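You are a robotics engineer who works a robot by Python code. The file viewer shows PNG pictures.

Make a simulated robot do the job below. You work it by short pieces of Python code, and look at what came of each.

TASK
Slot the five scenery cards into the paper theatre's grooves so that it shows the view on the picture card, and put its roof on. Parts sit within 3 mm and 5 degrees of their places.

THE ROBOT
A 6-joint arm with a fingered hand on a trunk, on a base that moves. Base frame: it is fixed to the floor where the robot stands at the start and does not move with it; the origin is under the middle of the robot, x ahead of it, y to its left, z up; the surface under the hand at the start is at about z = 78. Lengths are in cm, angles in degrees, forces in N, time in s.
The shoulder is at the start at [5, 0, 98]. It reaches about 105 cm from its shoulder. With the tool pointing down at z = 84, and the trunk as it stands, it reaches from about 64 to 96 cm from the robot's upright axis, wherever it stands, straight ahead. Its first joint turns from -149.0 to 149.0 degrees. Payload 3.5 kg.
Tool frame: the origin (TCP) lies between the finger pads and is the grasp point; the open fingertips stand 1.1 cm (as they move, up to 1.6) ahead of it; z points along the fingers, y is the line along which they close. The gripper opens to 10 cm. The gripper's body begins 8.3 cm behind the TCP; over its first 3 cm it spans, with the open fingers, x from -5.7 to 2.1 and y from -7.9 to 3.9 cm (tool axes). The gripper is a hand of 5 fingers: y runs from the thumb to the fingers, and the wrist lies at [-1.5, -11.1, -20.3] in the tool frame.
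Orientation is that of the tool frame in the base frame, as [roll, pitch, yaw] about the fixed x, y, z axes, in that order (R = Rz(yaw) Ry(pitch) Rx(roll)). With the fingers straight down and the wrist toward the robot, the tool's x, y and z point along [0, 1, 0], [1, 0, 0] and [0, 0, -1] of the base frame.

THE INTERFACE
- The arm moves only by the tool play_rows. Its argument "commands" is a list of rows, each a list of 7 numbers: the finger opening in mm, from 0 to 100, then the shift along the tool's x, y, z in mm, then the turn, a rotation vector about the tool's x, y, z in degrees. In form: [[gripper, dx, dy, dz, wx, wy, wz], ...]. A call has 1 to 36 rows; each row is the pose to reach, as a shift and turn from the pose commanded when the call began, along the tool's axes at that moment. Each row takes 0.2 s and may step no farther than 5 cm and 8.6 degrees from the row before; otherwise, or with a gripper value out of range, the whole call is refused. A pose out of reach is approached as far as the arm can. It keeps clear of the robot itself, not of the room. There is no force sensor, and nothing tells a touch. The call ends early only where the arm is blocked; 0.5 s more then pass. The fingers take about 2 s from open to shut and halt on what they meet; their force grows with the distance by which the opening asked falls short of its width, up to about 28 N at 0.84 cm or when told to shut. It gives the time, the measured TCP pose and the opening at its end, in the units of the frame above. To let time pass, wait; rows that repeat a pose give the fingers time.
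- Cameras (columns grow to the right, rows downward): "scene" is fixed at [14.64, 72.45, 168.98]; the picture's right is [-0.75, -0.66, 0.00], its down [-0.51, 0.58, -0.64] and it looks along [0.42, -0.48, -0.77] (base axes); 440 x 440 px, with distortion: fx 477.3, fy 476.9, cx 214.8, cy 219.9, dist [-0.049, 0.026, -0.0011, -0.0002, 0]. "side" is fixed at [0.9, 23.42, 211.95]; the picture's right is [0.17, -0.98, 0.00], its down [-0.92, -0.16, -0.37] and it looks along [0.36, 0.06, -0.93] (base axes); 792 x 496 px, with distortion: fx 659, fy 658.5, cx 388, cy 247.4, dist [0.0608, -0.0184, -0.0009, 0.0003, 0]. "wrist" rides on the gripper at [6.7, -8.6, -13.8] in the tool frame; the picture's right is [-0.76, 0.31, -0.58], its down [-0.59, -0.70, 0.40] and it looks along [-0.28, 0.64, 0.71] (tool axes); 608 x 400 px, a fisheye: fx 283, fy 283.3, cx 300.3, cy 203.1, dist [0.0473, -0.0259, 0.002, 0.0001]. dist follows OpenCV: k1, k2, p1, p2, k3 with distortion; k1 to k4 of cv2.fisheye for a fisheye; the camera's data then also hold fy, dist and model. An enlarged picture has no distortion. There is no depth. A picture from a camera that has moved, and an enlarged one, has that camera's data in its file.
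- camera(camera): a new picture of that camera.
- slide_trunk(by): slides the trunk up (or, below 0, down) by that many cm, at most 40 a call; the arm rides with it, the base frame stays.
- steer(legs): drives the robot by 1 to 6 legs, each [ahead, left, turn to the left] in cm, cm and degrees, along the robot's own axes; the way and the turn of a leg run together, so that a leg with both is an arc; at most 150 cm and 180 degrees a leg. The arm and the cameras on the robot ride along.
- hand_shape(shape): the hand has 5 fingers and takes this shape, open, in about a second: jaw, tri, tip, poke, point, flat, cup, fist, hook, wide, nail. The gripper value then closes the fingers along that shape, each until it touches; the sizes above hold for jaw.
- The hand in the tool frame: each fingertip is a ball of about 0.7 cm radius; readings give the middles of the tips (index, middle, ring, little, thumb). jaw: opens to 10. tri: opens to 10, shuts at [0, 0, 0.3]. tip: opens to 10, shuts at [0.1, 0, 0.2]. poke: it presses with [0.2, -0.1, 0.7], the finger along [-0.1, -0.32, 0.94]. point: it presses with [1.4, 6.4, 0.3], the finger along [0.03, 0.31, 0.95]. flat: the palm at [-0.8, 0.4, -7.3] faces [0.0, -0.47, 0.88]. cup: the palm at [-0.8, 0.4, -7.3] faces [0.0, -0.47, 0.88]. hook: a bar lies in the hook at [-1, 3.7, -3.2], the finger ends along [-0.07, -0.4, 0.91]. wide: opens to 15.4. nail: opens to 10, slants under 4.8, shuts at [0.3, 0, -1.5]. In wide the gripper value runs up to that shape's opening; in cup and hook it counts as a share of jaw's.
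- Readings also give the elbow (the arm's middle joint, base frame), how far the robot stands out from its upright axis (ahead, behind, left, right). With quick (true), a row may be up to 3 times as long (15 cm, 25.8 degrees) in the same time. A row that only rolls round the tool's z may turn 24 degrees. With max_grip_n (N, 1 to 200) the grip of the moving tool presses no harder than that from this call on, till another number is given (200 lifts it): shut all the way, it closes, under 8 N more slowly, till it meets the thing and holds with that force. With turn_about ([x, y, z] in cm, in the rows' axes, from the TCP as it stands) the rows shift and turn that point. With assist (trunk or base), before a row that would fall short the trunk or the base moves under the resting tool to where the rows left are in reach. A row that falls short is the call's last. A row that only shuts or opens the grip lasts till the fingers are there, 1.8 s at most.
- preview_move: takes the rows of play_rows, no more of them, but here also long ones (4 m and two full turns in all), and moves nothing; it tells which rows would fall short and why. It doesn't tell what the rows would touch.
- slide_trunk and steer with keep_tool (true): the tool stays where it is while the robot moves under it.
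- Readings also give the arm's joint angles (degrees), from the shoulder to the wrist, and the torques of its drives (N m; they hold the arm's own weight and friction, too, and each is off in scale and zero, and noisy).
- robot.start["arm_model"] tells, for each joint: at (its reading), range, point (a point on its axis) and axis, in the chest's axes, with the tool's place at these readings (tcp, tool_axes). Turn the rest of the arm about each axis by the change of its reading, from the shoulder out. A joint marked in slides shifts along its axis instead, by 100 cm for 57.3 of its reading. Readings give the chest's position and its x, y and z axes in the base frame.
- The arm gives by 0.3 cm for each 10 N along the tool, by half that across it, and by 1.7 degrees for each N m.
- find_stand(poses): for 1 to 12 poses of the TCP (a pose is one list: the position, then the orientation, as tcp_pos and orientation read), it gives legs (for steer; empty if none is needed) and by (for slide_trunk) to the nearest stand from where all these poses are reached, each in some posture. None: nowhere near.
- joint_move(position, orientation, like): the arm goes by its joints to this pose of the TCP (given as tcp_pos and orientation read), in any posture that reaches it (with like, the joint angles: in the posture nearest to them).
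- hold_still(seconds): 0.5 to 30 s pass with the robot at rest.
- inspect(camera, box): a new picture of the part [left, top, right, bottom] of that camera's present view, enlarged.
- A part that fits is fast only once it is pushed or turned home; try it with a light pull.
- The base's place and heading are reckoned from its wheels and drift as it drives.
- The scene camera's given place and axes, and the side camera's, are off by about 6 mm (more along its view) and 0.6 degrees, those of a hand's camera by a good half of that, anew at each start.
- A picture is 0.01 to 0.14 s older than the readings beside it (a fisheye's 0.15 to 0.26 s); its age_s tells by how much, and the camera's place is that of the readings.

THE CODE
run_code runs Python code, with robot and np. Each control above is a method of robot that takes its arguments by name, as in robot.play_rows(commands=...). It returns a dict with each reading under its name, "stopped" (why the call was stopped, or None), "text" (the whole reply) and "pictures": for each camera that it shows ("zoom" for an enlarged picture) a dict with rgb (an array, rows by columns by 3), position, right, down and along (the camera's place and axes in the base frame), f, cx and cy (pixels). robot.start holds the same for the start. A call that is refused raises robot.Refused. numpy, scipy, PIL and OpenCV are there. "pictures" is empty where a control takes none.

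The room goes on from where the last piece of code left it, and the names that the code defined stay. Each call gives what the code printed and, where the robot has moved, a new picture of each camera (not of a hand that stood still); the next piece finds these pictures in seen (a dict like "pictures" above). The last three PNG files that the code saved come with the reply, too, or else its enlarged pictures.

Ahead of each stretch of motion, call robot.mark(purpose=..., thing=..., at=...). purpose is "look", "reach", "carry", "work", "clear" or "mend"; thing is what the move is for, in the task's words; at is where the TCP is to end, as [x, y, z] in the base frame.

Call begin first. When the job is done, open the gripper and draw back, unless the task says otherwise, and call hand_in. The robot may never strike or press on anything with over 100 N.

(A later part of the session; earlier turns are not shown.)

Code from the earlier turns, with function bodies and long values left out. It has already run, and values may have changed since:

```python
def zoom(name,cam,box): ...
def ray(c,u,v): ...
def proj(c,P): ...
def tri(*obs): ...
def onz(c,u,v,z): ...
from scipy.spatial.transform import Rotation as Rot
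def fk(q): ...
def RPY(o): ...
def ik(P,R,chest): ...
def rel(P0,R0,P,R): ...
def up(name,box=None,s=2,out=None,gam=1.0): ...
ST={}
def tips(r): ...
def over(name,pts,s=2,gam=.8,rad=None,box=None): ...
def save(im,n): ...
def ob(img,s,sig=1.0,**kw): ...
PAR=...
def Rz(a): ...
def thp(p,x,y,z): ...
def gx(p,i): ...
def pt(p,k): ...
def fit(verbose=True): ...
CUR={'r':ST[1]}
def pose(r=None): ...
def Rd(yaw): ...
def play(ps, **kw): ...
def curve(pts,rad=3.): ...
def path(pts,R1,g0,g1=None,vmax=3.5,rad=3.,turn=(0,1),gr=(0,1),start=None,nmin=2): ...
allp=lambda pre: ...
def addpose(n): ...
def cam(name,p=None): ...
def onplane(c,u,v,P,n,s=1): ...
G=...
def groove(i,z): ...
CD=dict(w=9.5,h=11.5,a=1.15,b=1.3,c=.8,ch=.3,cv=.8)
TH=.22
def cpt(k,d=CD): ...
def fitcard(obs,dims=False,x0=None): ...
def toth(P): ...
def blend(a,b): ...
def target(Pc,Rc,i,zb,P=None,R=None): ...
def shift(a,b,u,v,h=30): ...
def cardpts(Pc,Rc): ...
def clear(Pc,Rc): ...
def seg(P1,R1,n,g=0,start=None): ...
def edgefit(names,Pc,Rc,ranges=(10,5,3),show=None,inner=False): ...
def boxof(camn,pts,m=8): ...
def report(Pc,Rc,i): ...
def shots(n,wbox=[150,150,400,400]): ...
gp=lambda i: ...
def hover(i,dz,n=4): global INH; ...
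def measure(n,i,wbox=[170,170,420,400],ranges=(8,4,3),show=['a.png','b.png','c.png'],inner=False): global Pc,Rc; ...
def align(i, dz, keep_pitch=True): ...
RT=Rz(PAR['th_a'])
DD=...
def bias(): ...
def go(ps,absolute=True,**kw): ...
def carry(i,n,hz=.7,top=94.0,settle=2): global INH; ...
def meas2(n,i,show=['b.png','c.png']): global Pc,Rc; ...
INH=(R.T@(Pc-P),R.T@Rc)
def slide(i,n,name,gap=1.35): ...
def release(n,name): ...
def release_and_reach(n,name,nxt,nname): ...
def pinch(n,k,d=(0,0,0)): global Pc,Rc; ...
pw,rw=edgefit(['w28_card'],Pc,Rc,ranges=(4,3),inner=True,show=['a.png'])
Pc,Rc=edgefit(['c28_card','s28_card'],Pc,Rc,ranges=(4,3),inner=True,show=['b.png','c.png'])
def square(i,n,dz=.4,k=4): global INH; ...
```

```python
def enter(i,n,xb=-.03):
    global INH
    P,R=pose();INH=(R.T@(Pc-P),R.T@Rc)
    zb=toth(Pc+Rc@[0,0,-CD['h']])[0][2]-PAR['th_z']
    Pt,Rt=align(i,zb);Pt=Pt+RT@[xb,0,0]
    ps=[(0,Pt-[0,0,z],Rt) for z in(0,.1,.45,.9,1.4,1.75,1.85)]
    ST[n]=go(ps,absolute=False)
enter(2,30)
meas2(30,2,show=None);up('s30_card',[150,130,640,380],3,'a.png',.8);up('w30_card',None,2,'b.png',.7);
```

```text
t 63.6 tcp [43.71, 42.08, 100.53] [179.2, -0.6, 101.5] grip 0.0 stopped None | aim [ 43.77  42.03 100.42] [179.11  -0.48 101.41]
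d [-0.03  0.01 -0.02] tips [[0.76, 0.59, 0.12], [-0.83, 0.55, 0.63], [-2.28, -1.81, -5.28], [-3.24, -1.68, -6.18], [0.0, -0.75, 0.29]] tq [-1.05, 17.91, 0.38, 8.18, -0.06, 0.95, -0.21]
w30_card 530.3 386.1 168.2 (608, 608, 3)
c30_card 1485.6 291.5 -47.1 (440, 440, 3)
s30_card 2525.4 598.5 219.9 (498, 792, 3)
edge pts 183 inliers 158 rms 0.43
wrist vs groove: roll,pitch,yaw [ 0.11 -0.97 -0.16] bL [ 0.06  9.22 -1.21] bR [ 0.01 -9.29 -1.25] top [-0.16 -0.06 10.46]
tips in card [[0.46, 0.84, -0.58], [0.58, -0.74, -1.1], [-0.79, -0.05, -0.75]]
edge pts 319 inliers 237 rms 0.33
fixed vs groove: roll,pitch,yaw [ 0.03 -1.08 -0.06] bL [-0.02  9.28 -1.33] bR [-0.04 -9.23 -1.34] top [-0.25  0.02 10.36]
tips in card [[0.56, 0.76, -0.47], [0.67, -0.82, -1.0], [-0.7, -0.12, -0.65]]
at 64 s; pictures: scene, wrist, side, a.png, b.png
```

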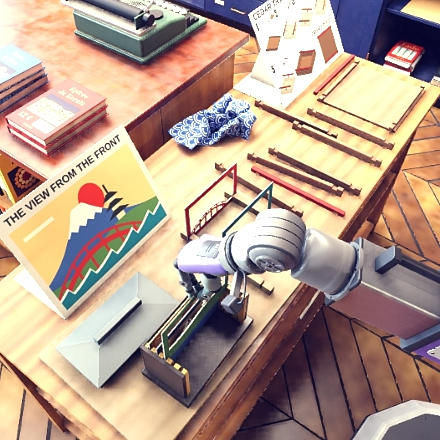

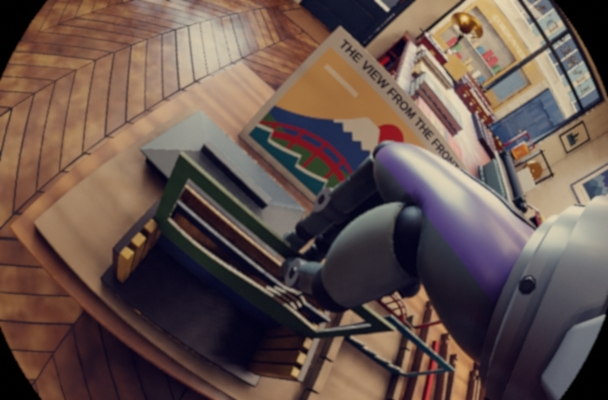

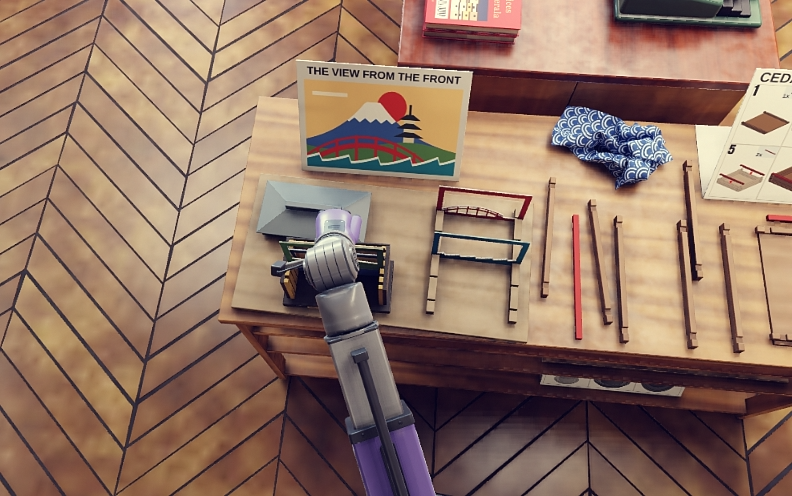

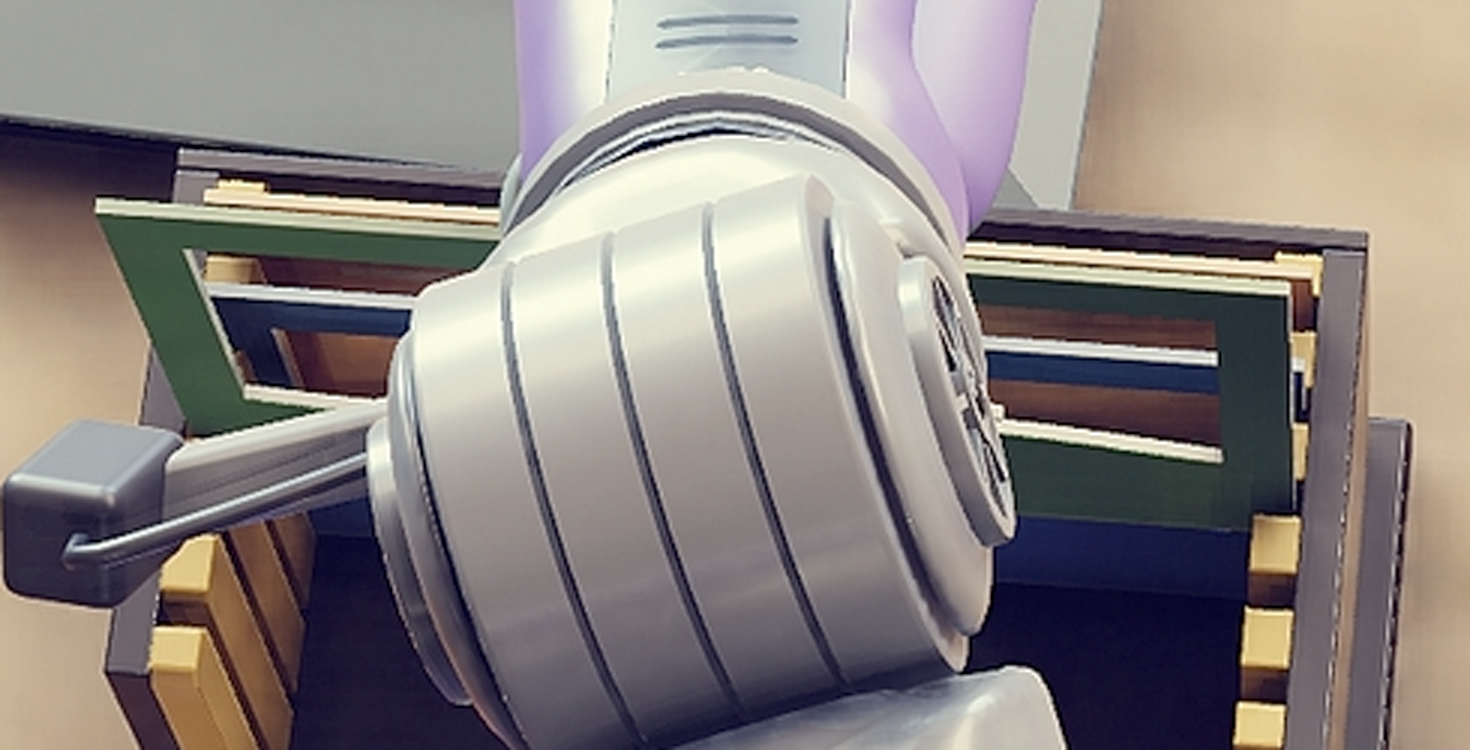

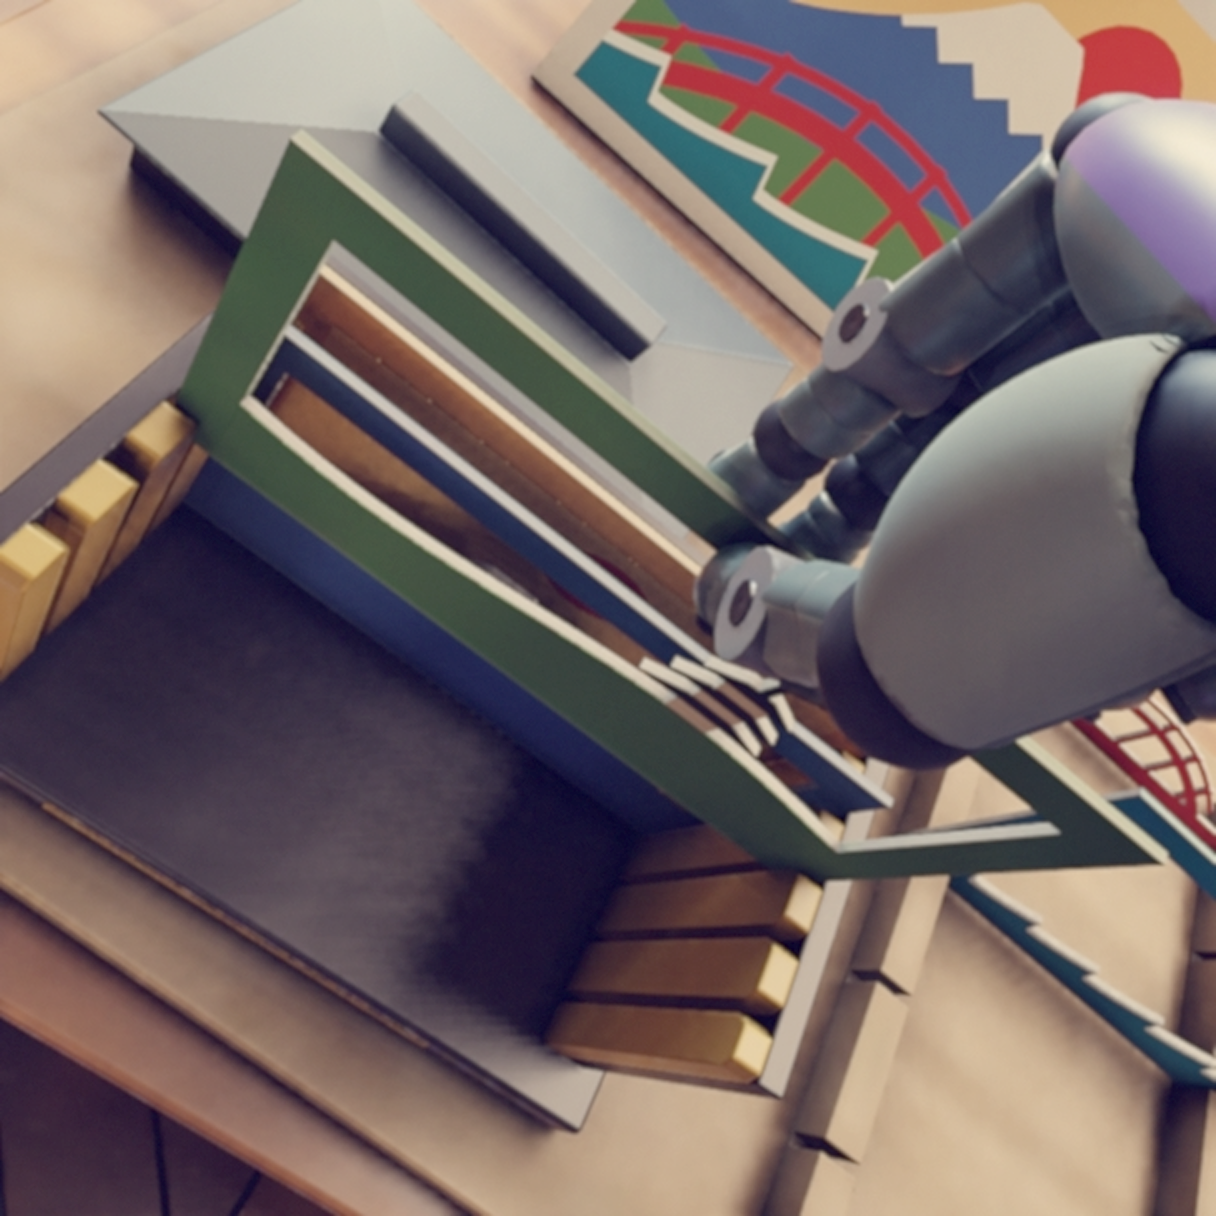

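```python
def bias(): return DD[-1]-np.mean(DD,0)
slide(2,31,'pagoda scenery card',gap=1.5)
tq=ST[31]['joint torques'];P,R=pose()
zoom('w31_card','wrist',[140,130,400,380])
mv=np.abs(shift('w30_card','w31_card',147,68,15));print('card corner moved in wrist view by',mv)
if ST[31]['stopped'] is None and mv.max()<8:
    G['red']=G['red']+[-.05,0,0]
    release_and_reach(32,'pagoda scenery card','red','bridge scenery card')
    zoom('s33_th','side',[270,222,402,305]);zoom('w33_card','wrist',[140,130,400,380])
    Pc,Rc=edgefit(['w33_card'],np.array([PAR['red_x'],PAR['red_y'],PAR['cz']]),Rz(3.1)@Rot.from_euler('y',2.3,degrees=True).as_matrix(),inner=True)
    print(Pc,Rot.from_matrix(Rc).as_euler('xyz',degrees=True),((tips(CUR['r'])-Pc)@Rc)[[0,1,4]])
```

```text
t 65.4 tcp [44.0, 42.11, 93.32] [-179.3, -0.4, 101.4] grip 0.0 stopped None | aim [43.93 42.08 93.36] [-179.73   -0.68  101.55]
d [-0.1  -0.01  0.02] tips [[0.76, 0.59, 0.12], [-0.85, 0.57, 0.36], [-2.28, -1.81, -5.28], [-3.24, -1.68, -6.18], [-0.02, -0.92, 0.27]] tq [-0.83, 17.52, 0.19, 5.46, -0.24, 0.8, -0.16]
w31_card 530.3 386.1 168.2 (608, 608, 3)
card corner moved in wrist view by [ 61.32 106.64]
at 65 s; pictures: scene, wrist, side, 198_zoom.png
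```

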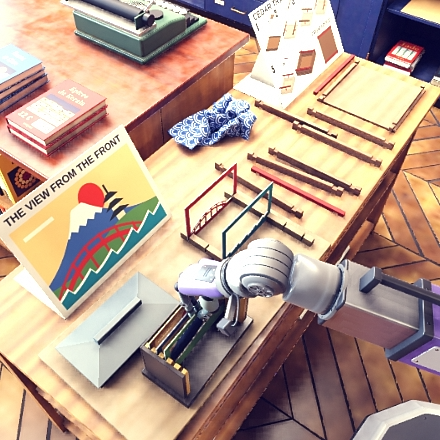

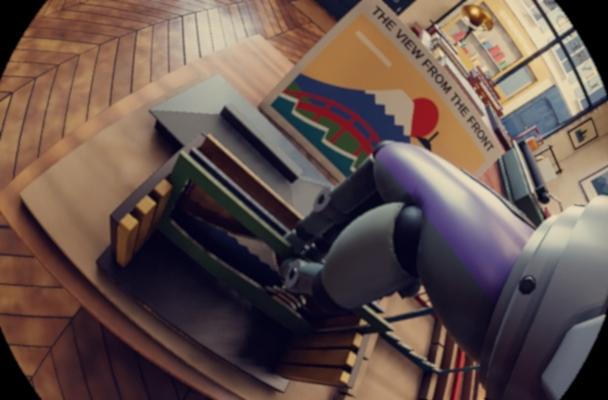

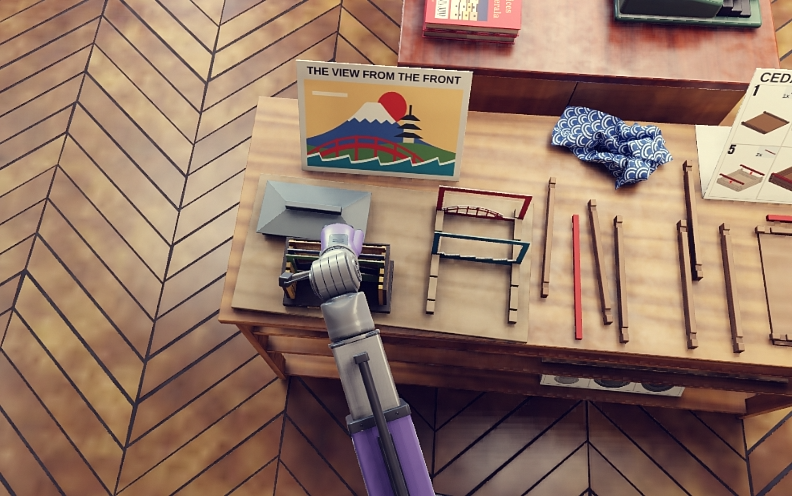

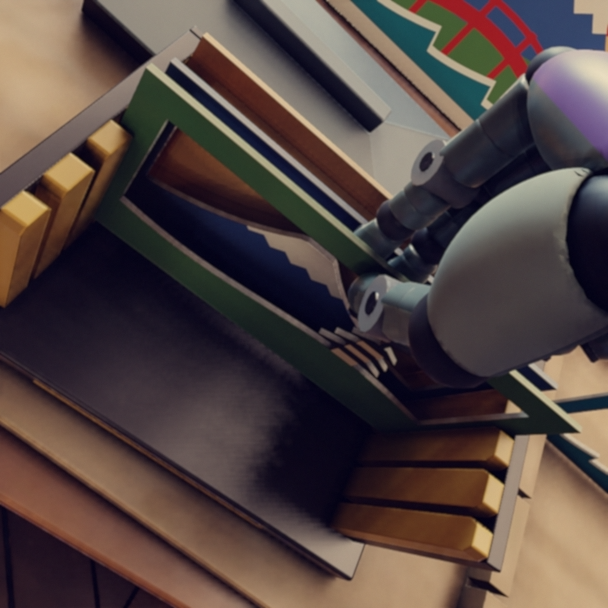

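```python
G['red']=G['red']+[-.05,0,0]
release_and_reach(32,'pagoda scenery card','red','bridge scenery card')
zoom('s33_th','side',[270,222,402,305]);zoom('w33_card','wrist',[140,130,400,380])
Pc,Rc=edgefit(['w33_card'],np.array([PAR['red_x'],PAR['red_y'],PAR['cz']]),Rz(3.1)@Rot.from_euler('y',2.3,degrees=True).as_matrix(),inner=True)
print(Pc,Rot.from_matrix(Rc).as_euler('xyz',degrees=True),((tips(CUR['r'])-Pc)@Rc)[[0,1,4]])
```

```text
t 67.6 tcp [43.97, 42.16, 95.09] [-179.3, -0.4, 101.4] grip 1.25 stopped None | aim [44.   42.11 95.12] [-179.3   -0.4  101.4]
d [-0.07 -0.06  0.05] tips [[0.91, 1.41, 0.42], [-0.91, 1.36, 0.41], [-2.4, -1.75, -4.15], [-3.29, -1.51, -4.95], [-0.01, -1.51, 0.29]] tq [-0.9, 18.03, 0.62, 6.15, 0.09, 0.72, -0.23]
t 71.7 tcp [64.41, 14.8, 90.85] [179.9, 0.0, 93.3] grip 2.35 stopped None | aim [64.45 15.03 90.74] [180.    0.   93.1]
d [-0.02  0.17 -0.06] tips [[0.9, 1.85, 0.43], [-0.94, 1.83, 0.42], [-2.44, -1.71, -4.1], [-3.22, -1.47, -4.92], [0.02, -1.9, 0.25]] tq [-0.76, 22.32, 0.29, 3.51, 0.22, 0.85, -0.2]
s33_th 3952.2 707.1 152.4 (498, 792, 3)
w33_card 530.3 386.1 168.2 (608, 608, 3)
edge pts 171 inliers 158 rms 0.33
[64.58 14.93 91.27] [-0.07  2.86  3.09] [[ 1.71  0.79 -0.76]
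 [ 1.7  -1.05 -0.75]
 [-2.04 -0.11 -0.78]]
at 72 s; pictures: scene, wrist, side, 202_zoom.png, 203_zoom.png
```

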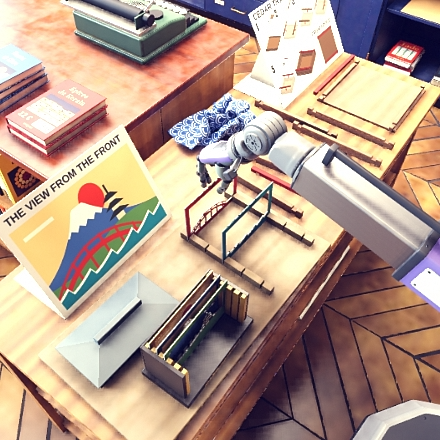

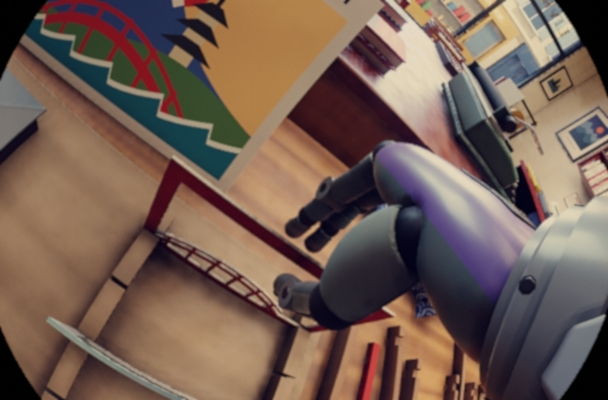

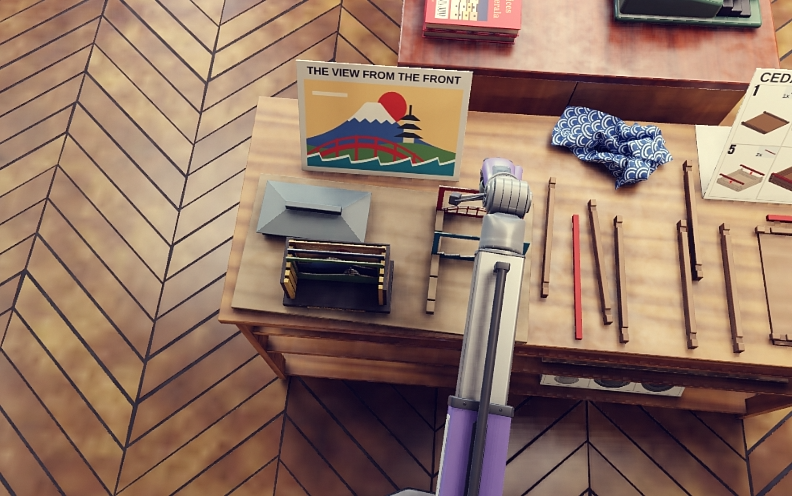

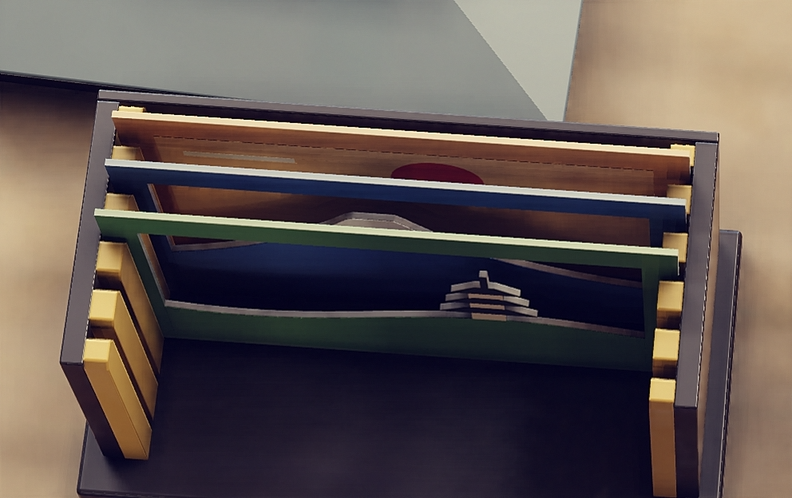

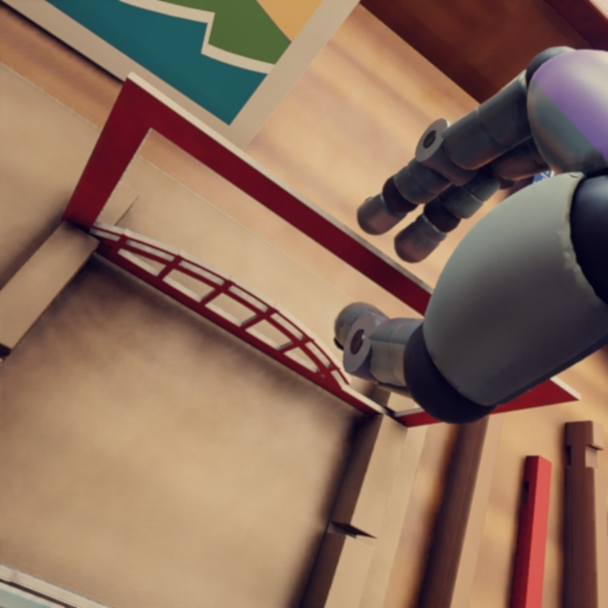

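```python
pinch(34,'red')
```

```text
t 73.8 tcp [64.42, 14.8, 90.88] [179.9, 0.0, 93.3] grip 0.01 stopped None | aim [64.41 14.8  90.85] [179.9   0.   93.3]
d [-0.03  0.17 -0.09] tips [[0.81, 0.51, 0.21], [-0.85, 0.41, 0.35], [-2.32, -1.84, -4.75], [-3.22, -1.74, -5.86], [-0.05, -0.92, 0.23]] tq [-1.06, 21.45, 0.51, 3.3, 0.21, 0.77, -0.14]
w34_g 1144.7 305.1 77.4 (608, 608, 3)
w34_card 530.3 386.1 168.2 (608, 608, 3)
edge pts 176 inliers 164 rms 0.35
[64.24 14.94 91.28] [-0.07  0.79  2.71] [[ 0.68  0.67 -0.6 ]
 [ 0.6  -0.99 -0.74]
 [-0.74 -0.21 -0.64]]
at 74 s; pictures: scene, wrist, side, a.png
```

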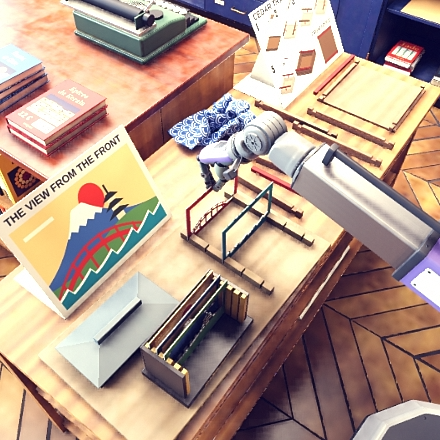

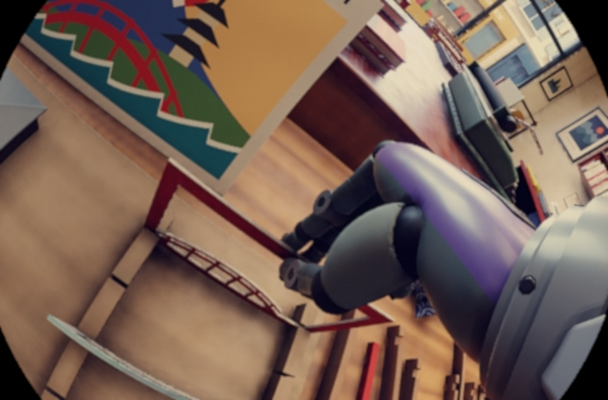

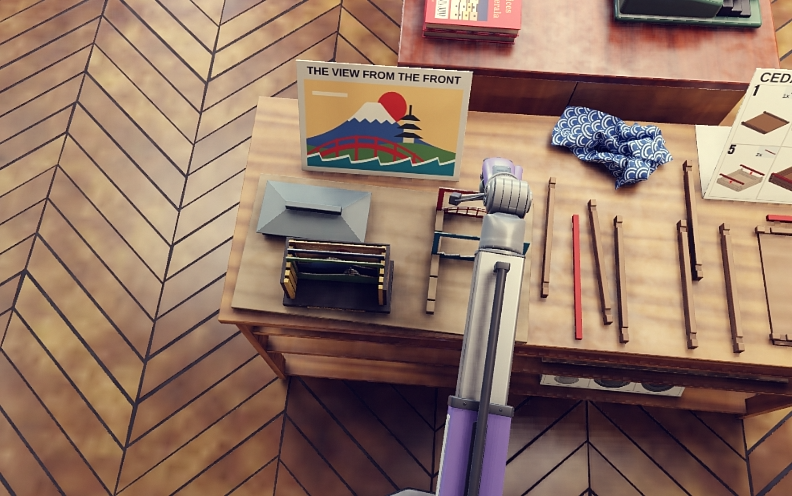

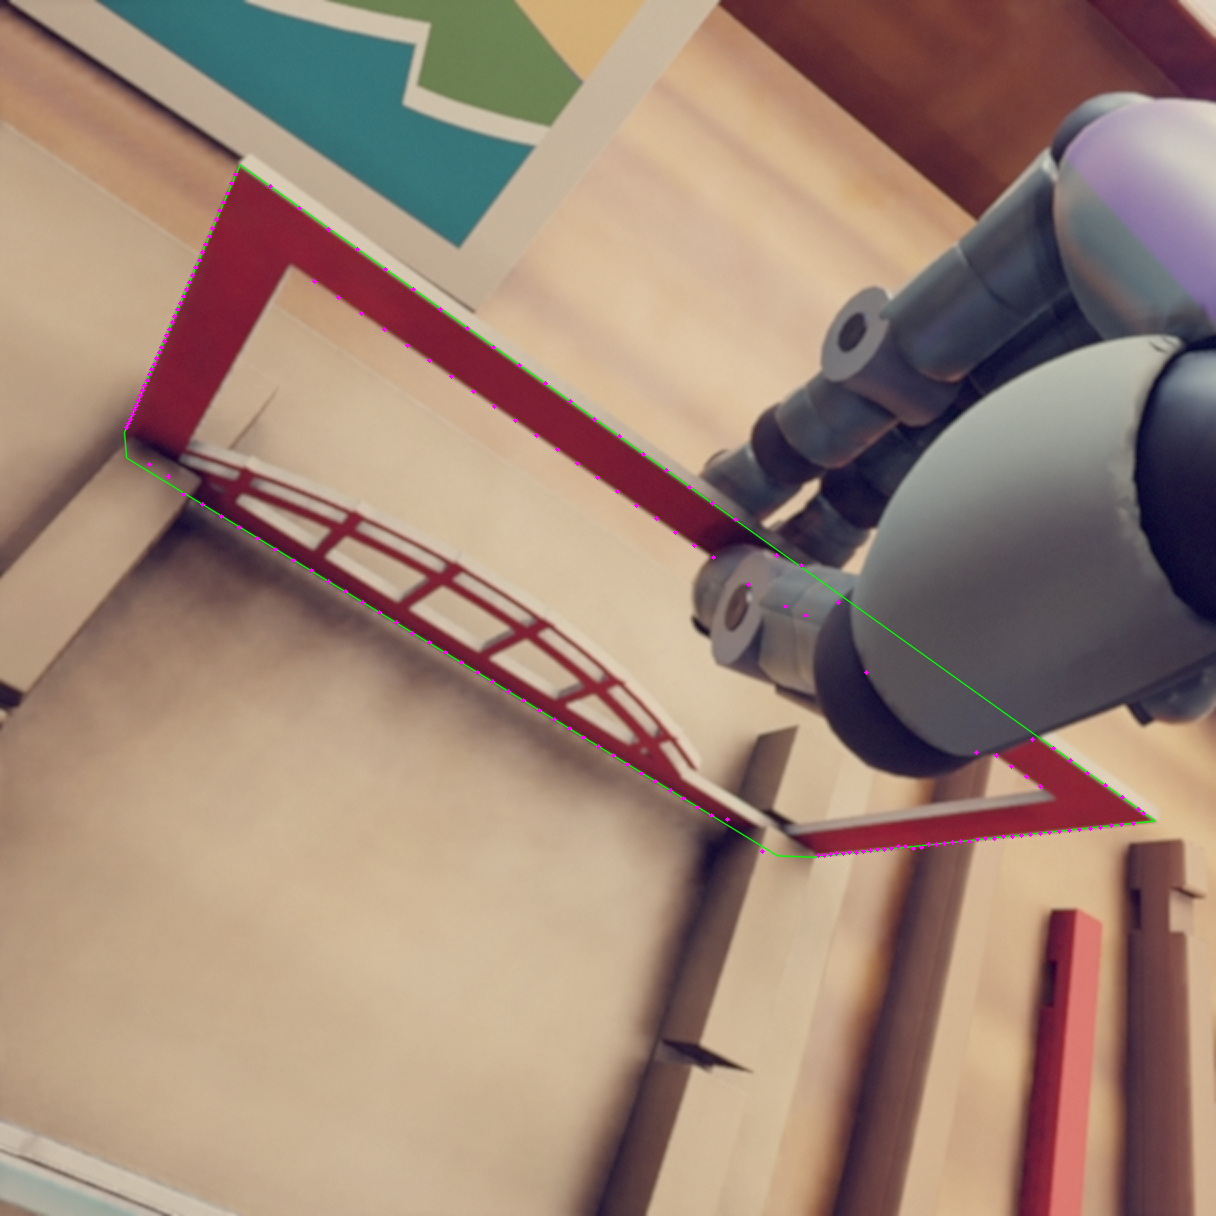

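```python
import io,contextlib,re
def multifit(name,Pc,Rc):
    best=None
    for a in(0,-3,-6,-9,3,6):
        for b in(0,-2.5,2.5):
            piv=Pc+[0,0,-.7];D=Rz(a)@Rc@Rot.from_euler('y',b,degrees=True).as_matrix()@Rc.T
            f=io.StringIO()
            with contextlib.redirect_stdout(f): p,r=edgefit([name],piv+D@(Pc-piv),D@Rc,ranges=(8,4,3),inner=True)
            sc=int(re.search(r'inliers (\d+)',f.getvalue()).group(1))
            if best is None or sc>best[0]: best=(sc,p,r)
        if best[0]>=157: break
    return best[1:]
def meas2(n,i,show=['b.png','c.png']):
    global Pc,Rc
    ns=shots(n,[140,130,400,380]);P,R=pose()
    pw,rw=multifit(ns[0],P+R@INH[0],R@INH[1])
    pw,rw=edgefit(ns[:1],pw,rw,ranges=(3,),inner=True,show=['a.png'] if show else None);print('wrist',end=' ');report(pw,rw,i)
    Pc,Rc=edgefit(ns[1:],pw,rw,ranges=(6,4,3),inner=True,show=show);print('fixed',end=' ');report(Pc,Rc,i)
def carry(i,n,hz=.9,top=93.8,settle=2,front=.4):
    global INH
    P,R=pose();INH=(R.T@(Pc-P),R.T@Rc)
    Pt,Rt=target(Pc,Rc,i,PAR['th_z']+hz);Pt=Pt-RT[:,0]*front
    z=Pt[2]+top-(PAR['th_z']+hz)
    ps=path([[P[0],P[1],z],[Pt[0],Pt[1],z],Pt],Rt,0,vmax=3.5,rad=[3,2.2],turn=(.3,.85));ps+=ps[-1:]*settle
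    print(len(ps));ST[n]=go(ps)
robot.mark(purpose='carry',thing='bridge scenery card',at=list(groove(3,93.3)))
carry(3,35)
meas2(35,3)
```

```text
24
t 78.8 tcp [42.32, 41.75, 102.95] [178.9, -0.4, 96.1] grip 0.01 stopped None | aim [ 42.08  41.63 102.83] [179.11  -0.06  96.44]
d [-0.27  0.04 -0.21] tips [[0.9, 0.54, 0.23], [-0.85, 0.26, 0.36], [-2.3, -1.93, -5.27], [-3.1, -1.76, -6.03], [-0.05, -0.92, 0.23]] tq [-1.43, 16.96, 0.47, 9.32, 0.03, 0.8, -0.14]
w35_card 530.3 386.1 168.2 (608, 608, 3)
c35_card 1485.6 291.5 -47.1 (440, 440, 3)
s35_card 2525.4 598.5 219.9 (498, 792, 3)
edge pts 182 inliers 170 rms 0.45
wrist vs groove: roll,pitch,yaw [ 5.42 -1.66 -7.73] bL [1.46 9.98 1.98] bR [-0.97 -8.28  0.23] top [-0.24 -0.2  12.74]
tips in card [[0.73, 0.94, -0.65], [0.69, -0.84, -0.63], [-0.59, -0.2, -0.54]]
edge pts 355 inliers 263 rms 0.33
fixed vs groove: roll,pitch,yaw [ 5.53 -1.86 -7.75] bL [ 1.63 10.17  2.  ] bR [-0.79 -8.1   0.22] top [-0.11 -0.03 12.75]
tips in card [[0.62, 0.75, -0.64], [0.58, -1.03, -0.61], [-0.7, -0.39, -0.52]]
at 79 s; pictures: scene, wrist, side, a.png, b.png, c.png
```

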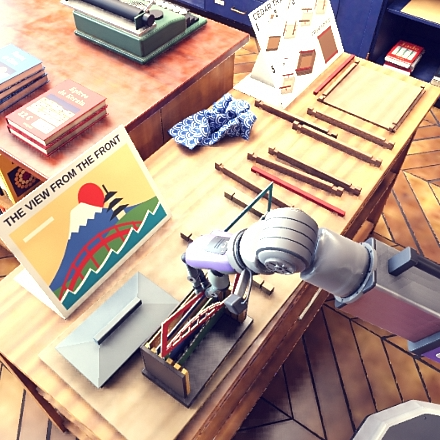

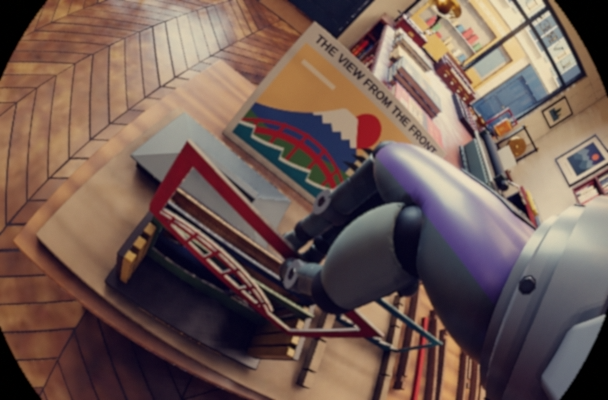

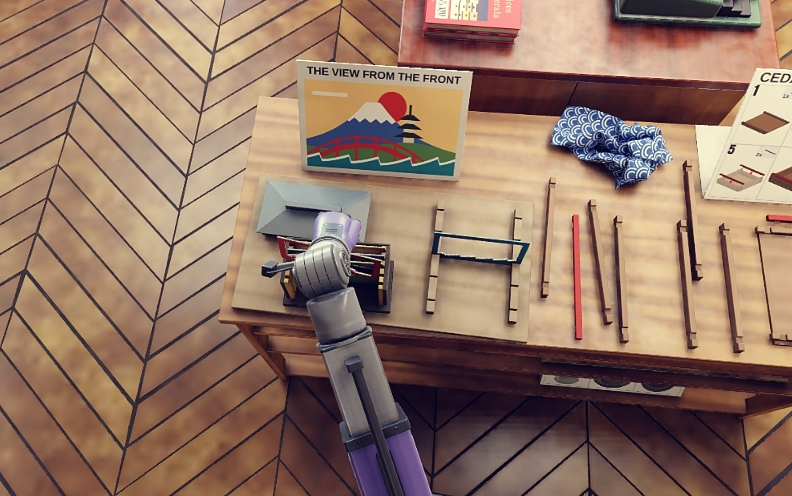

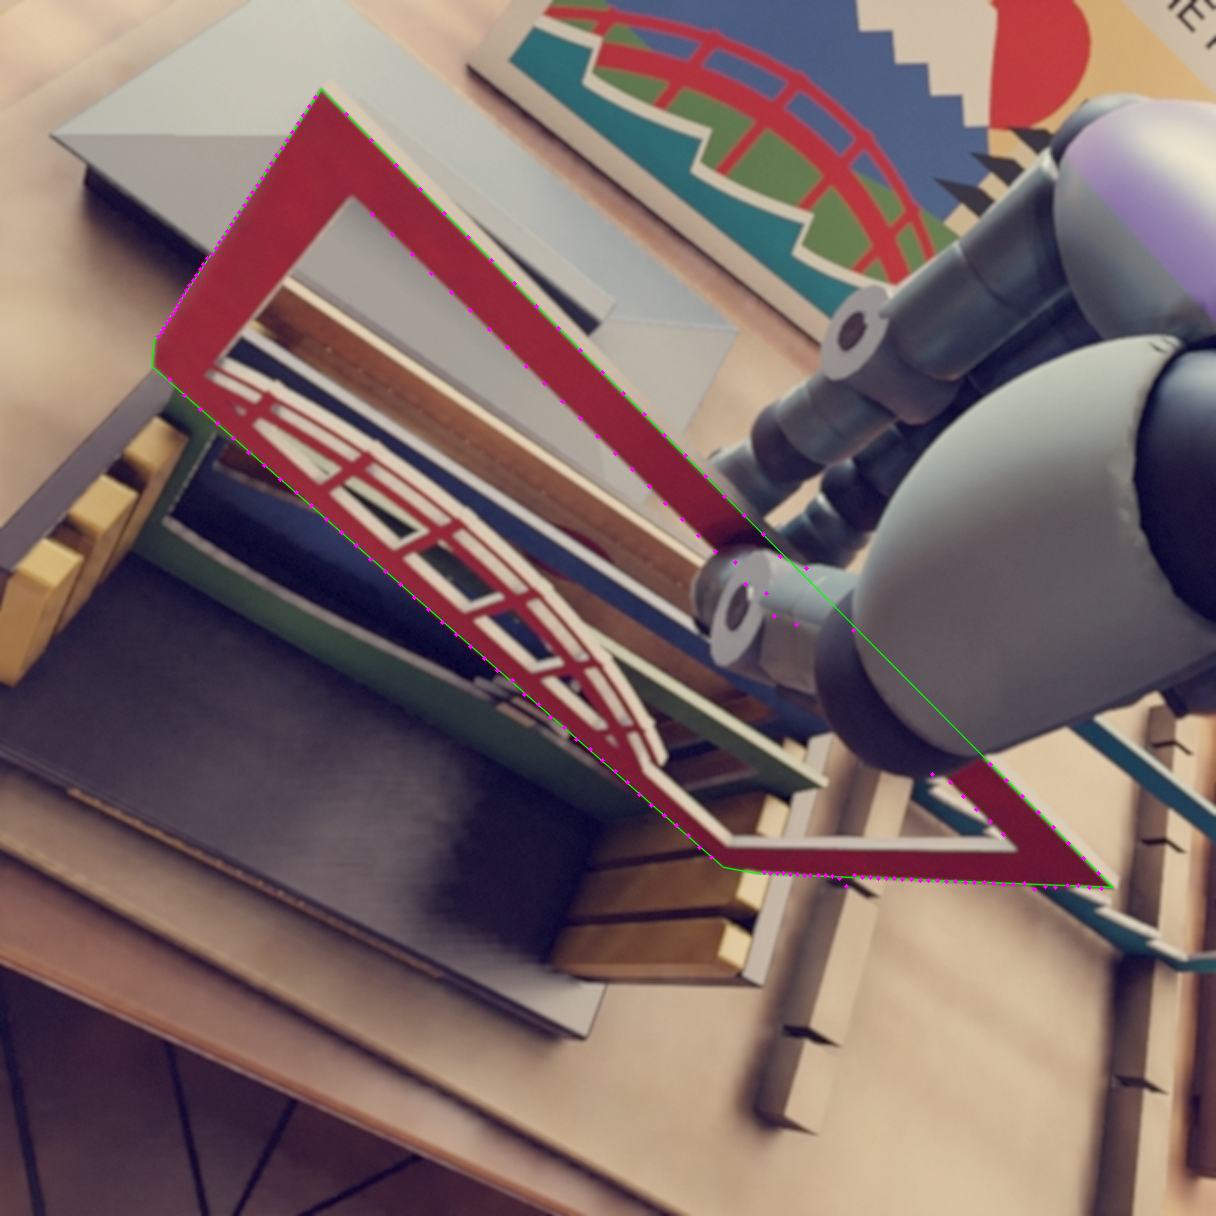

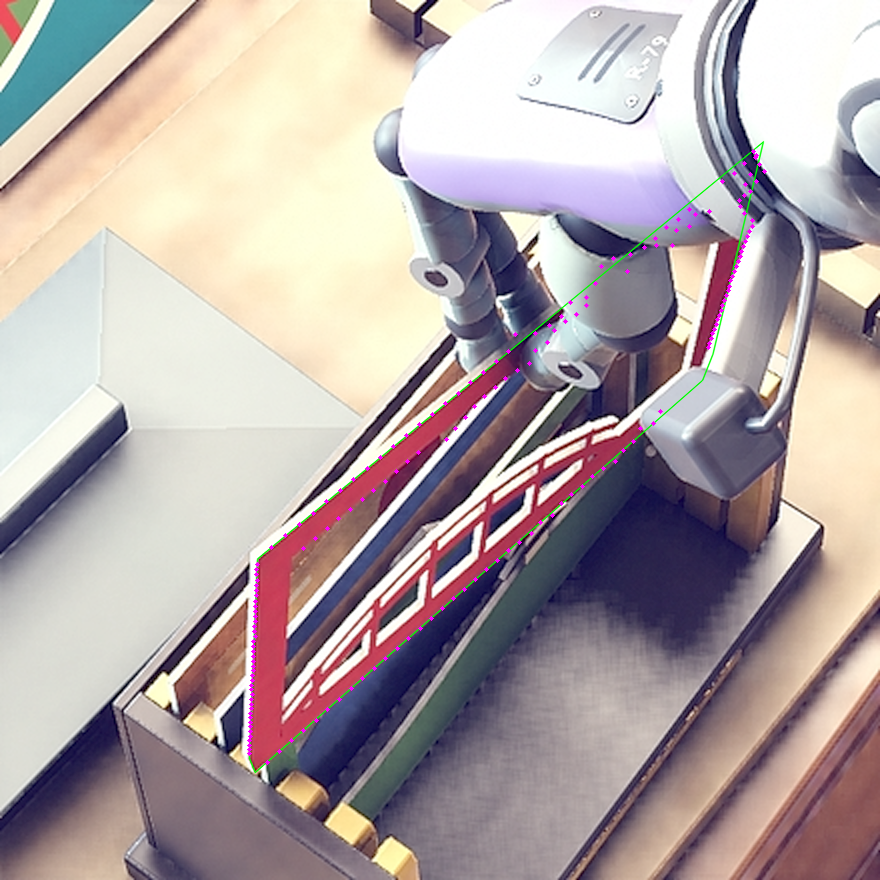

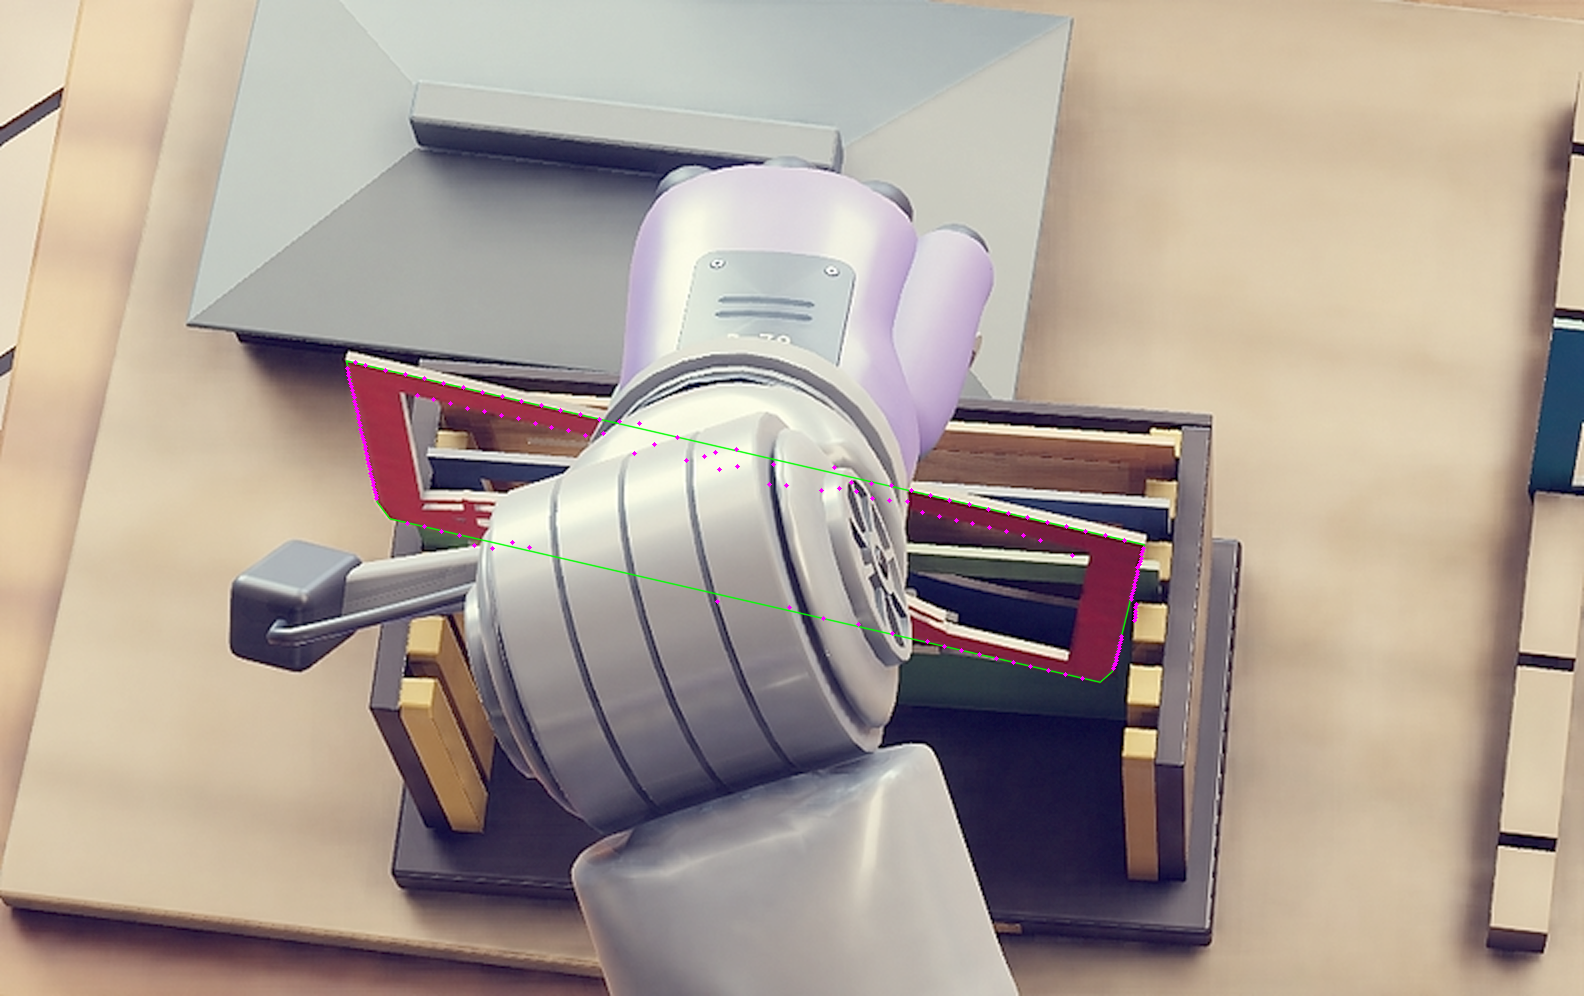

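```python
P,R=pose();INH=(R.T@(Pc-P),R.T@Rc)
Pt,Rt=target(Pc,Rc,3,PAR['th_z']+.9);ps=seg(Pt,Rt,6)
ps=[(g,p+[0,0,h],r_) for (g,p,r_),h in zip(ps,[.35,.55,.55,.35,.1,0])]
for g,p,r_ in ps:
    pc,rc=p+r_@INH[0],r_@INH[1];print(*[toth(pc+rc@(cpt(k)+[TH/2,0,0]))[0]-[gx(PAR,3),0,PAR['th_z']] for k in('bL','bR')])
ST[36]=go(ps+ps[-1:],absolute=False)
meas2(36,3)
```

```text
[ 1.51 10.11  2.27] [-0.74 -8.19  0.62]
[1.2  9.96 2.25] [-0.61 -8.41  0.94]
[0.8  9.75 1.98] [-0.42 -8.7   1.1 ]
[0.41 9.52 1.52] [-0.22 -8.97  1.07]
[0.12 9.33 1.08] [-0.07 -9.18  0.95]
[-0.    9.26  0.9 ] [-0.   -9.26  0.9 ]
t 80.4 tcp [42.45, 41.87, 102.57] [-178.4, 5.0, 104.0] grip 0.01 stopped None | aim [ 42.44  41.79 102.81] [-178.49    4.82  103.86]
d [-0.28 -0.04  0.03] tips [[0.9, 0.54, 0.23], [-0.85, 0.26, 0.36], [-2.3, -1.93, -5.27], [-3.1, -1.76, -6.03], [-0.05, -0.92, 0.23]] tq [-1.21, 17.33, 0.75, 9.03, -0.07, 0.84, -0.13]
w36_card 530.3 386.1 168.2 (608, 608, 3)
c36_card 1485.6 291.5 -47.1 (440, 440, 3)
s36_card 2525.4 598.5 219.9 (498, 792, 3)
edge pts 184 inliers 165 rms 0.49
wrist vs groove: roll,pitch,yaw [-4.41  0.25 -0.23] bL [0.03 8.51 0.05] bR [-0.04 -9.94  1.48] top [ 0.04  0.19 12.43]
tips in card [[0.59, 0.7, -0.66], [0.57, -1.08, -0.76], [-0.71, -0.45, -0.63]]
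edge pts 304 inliers 217 rms 0.31
fixed vs groove: roll,pitch,yaw [-4.36  0.07 -0.34] bL [0.04 8.42 0.11] bR [ -0.07 -10.04   1.52] top [ 0.    0.08 12.48]
tips in card [[0.63, 0.81, -0.7], [0.61, -0.97, -0.81], [-0.68, -0.35, -0.67]]
at 80 s; pictures: scene, wrist, side, a.png, b.png, c.png
```

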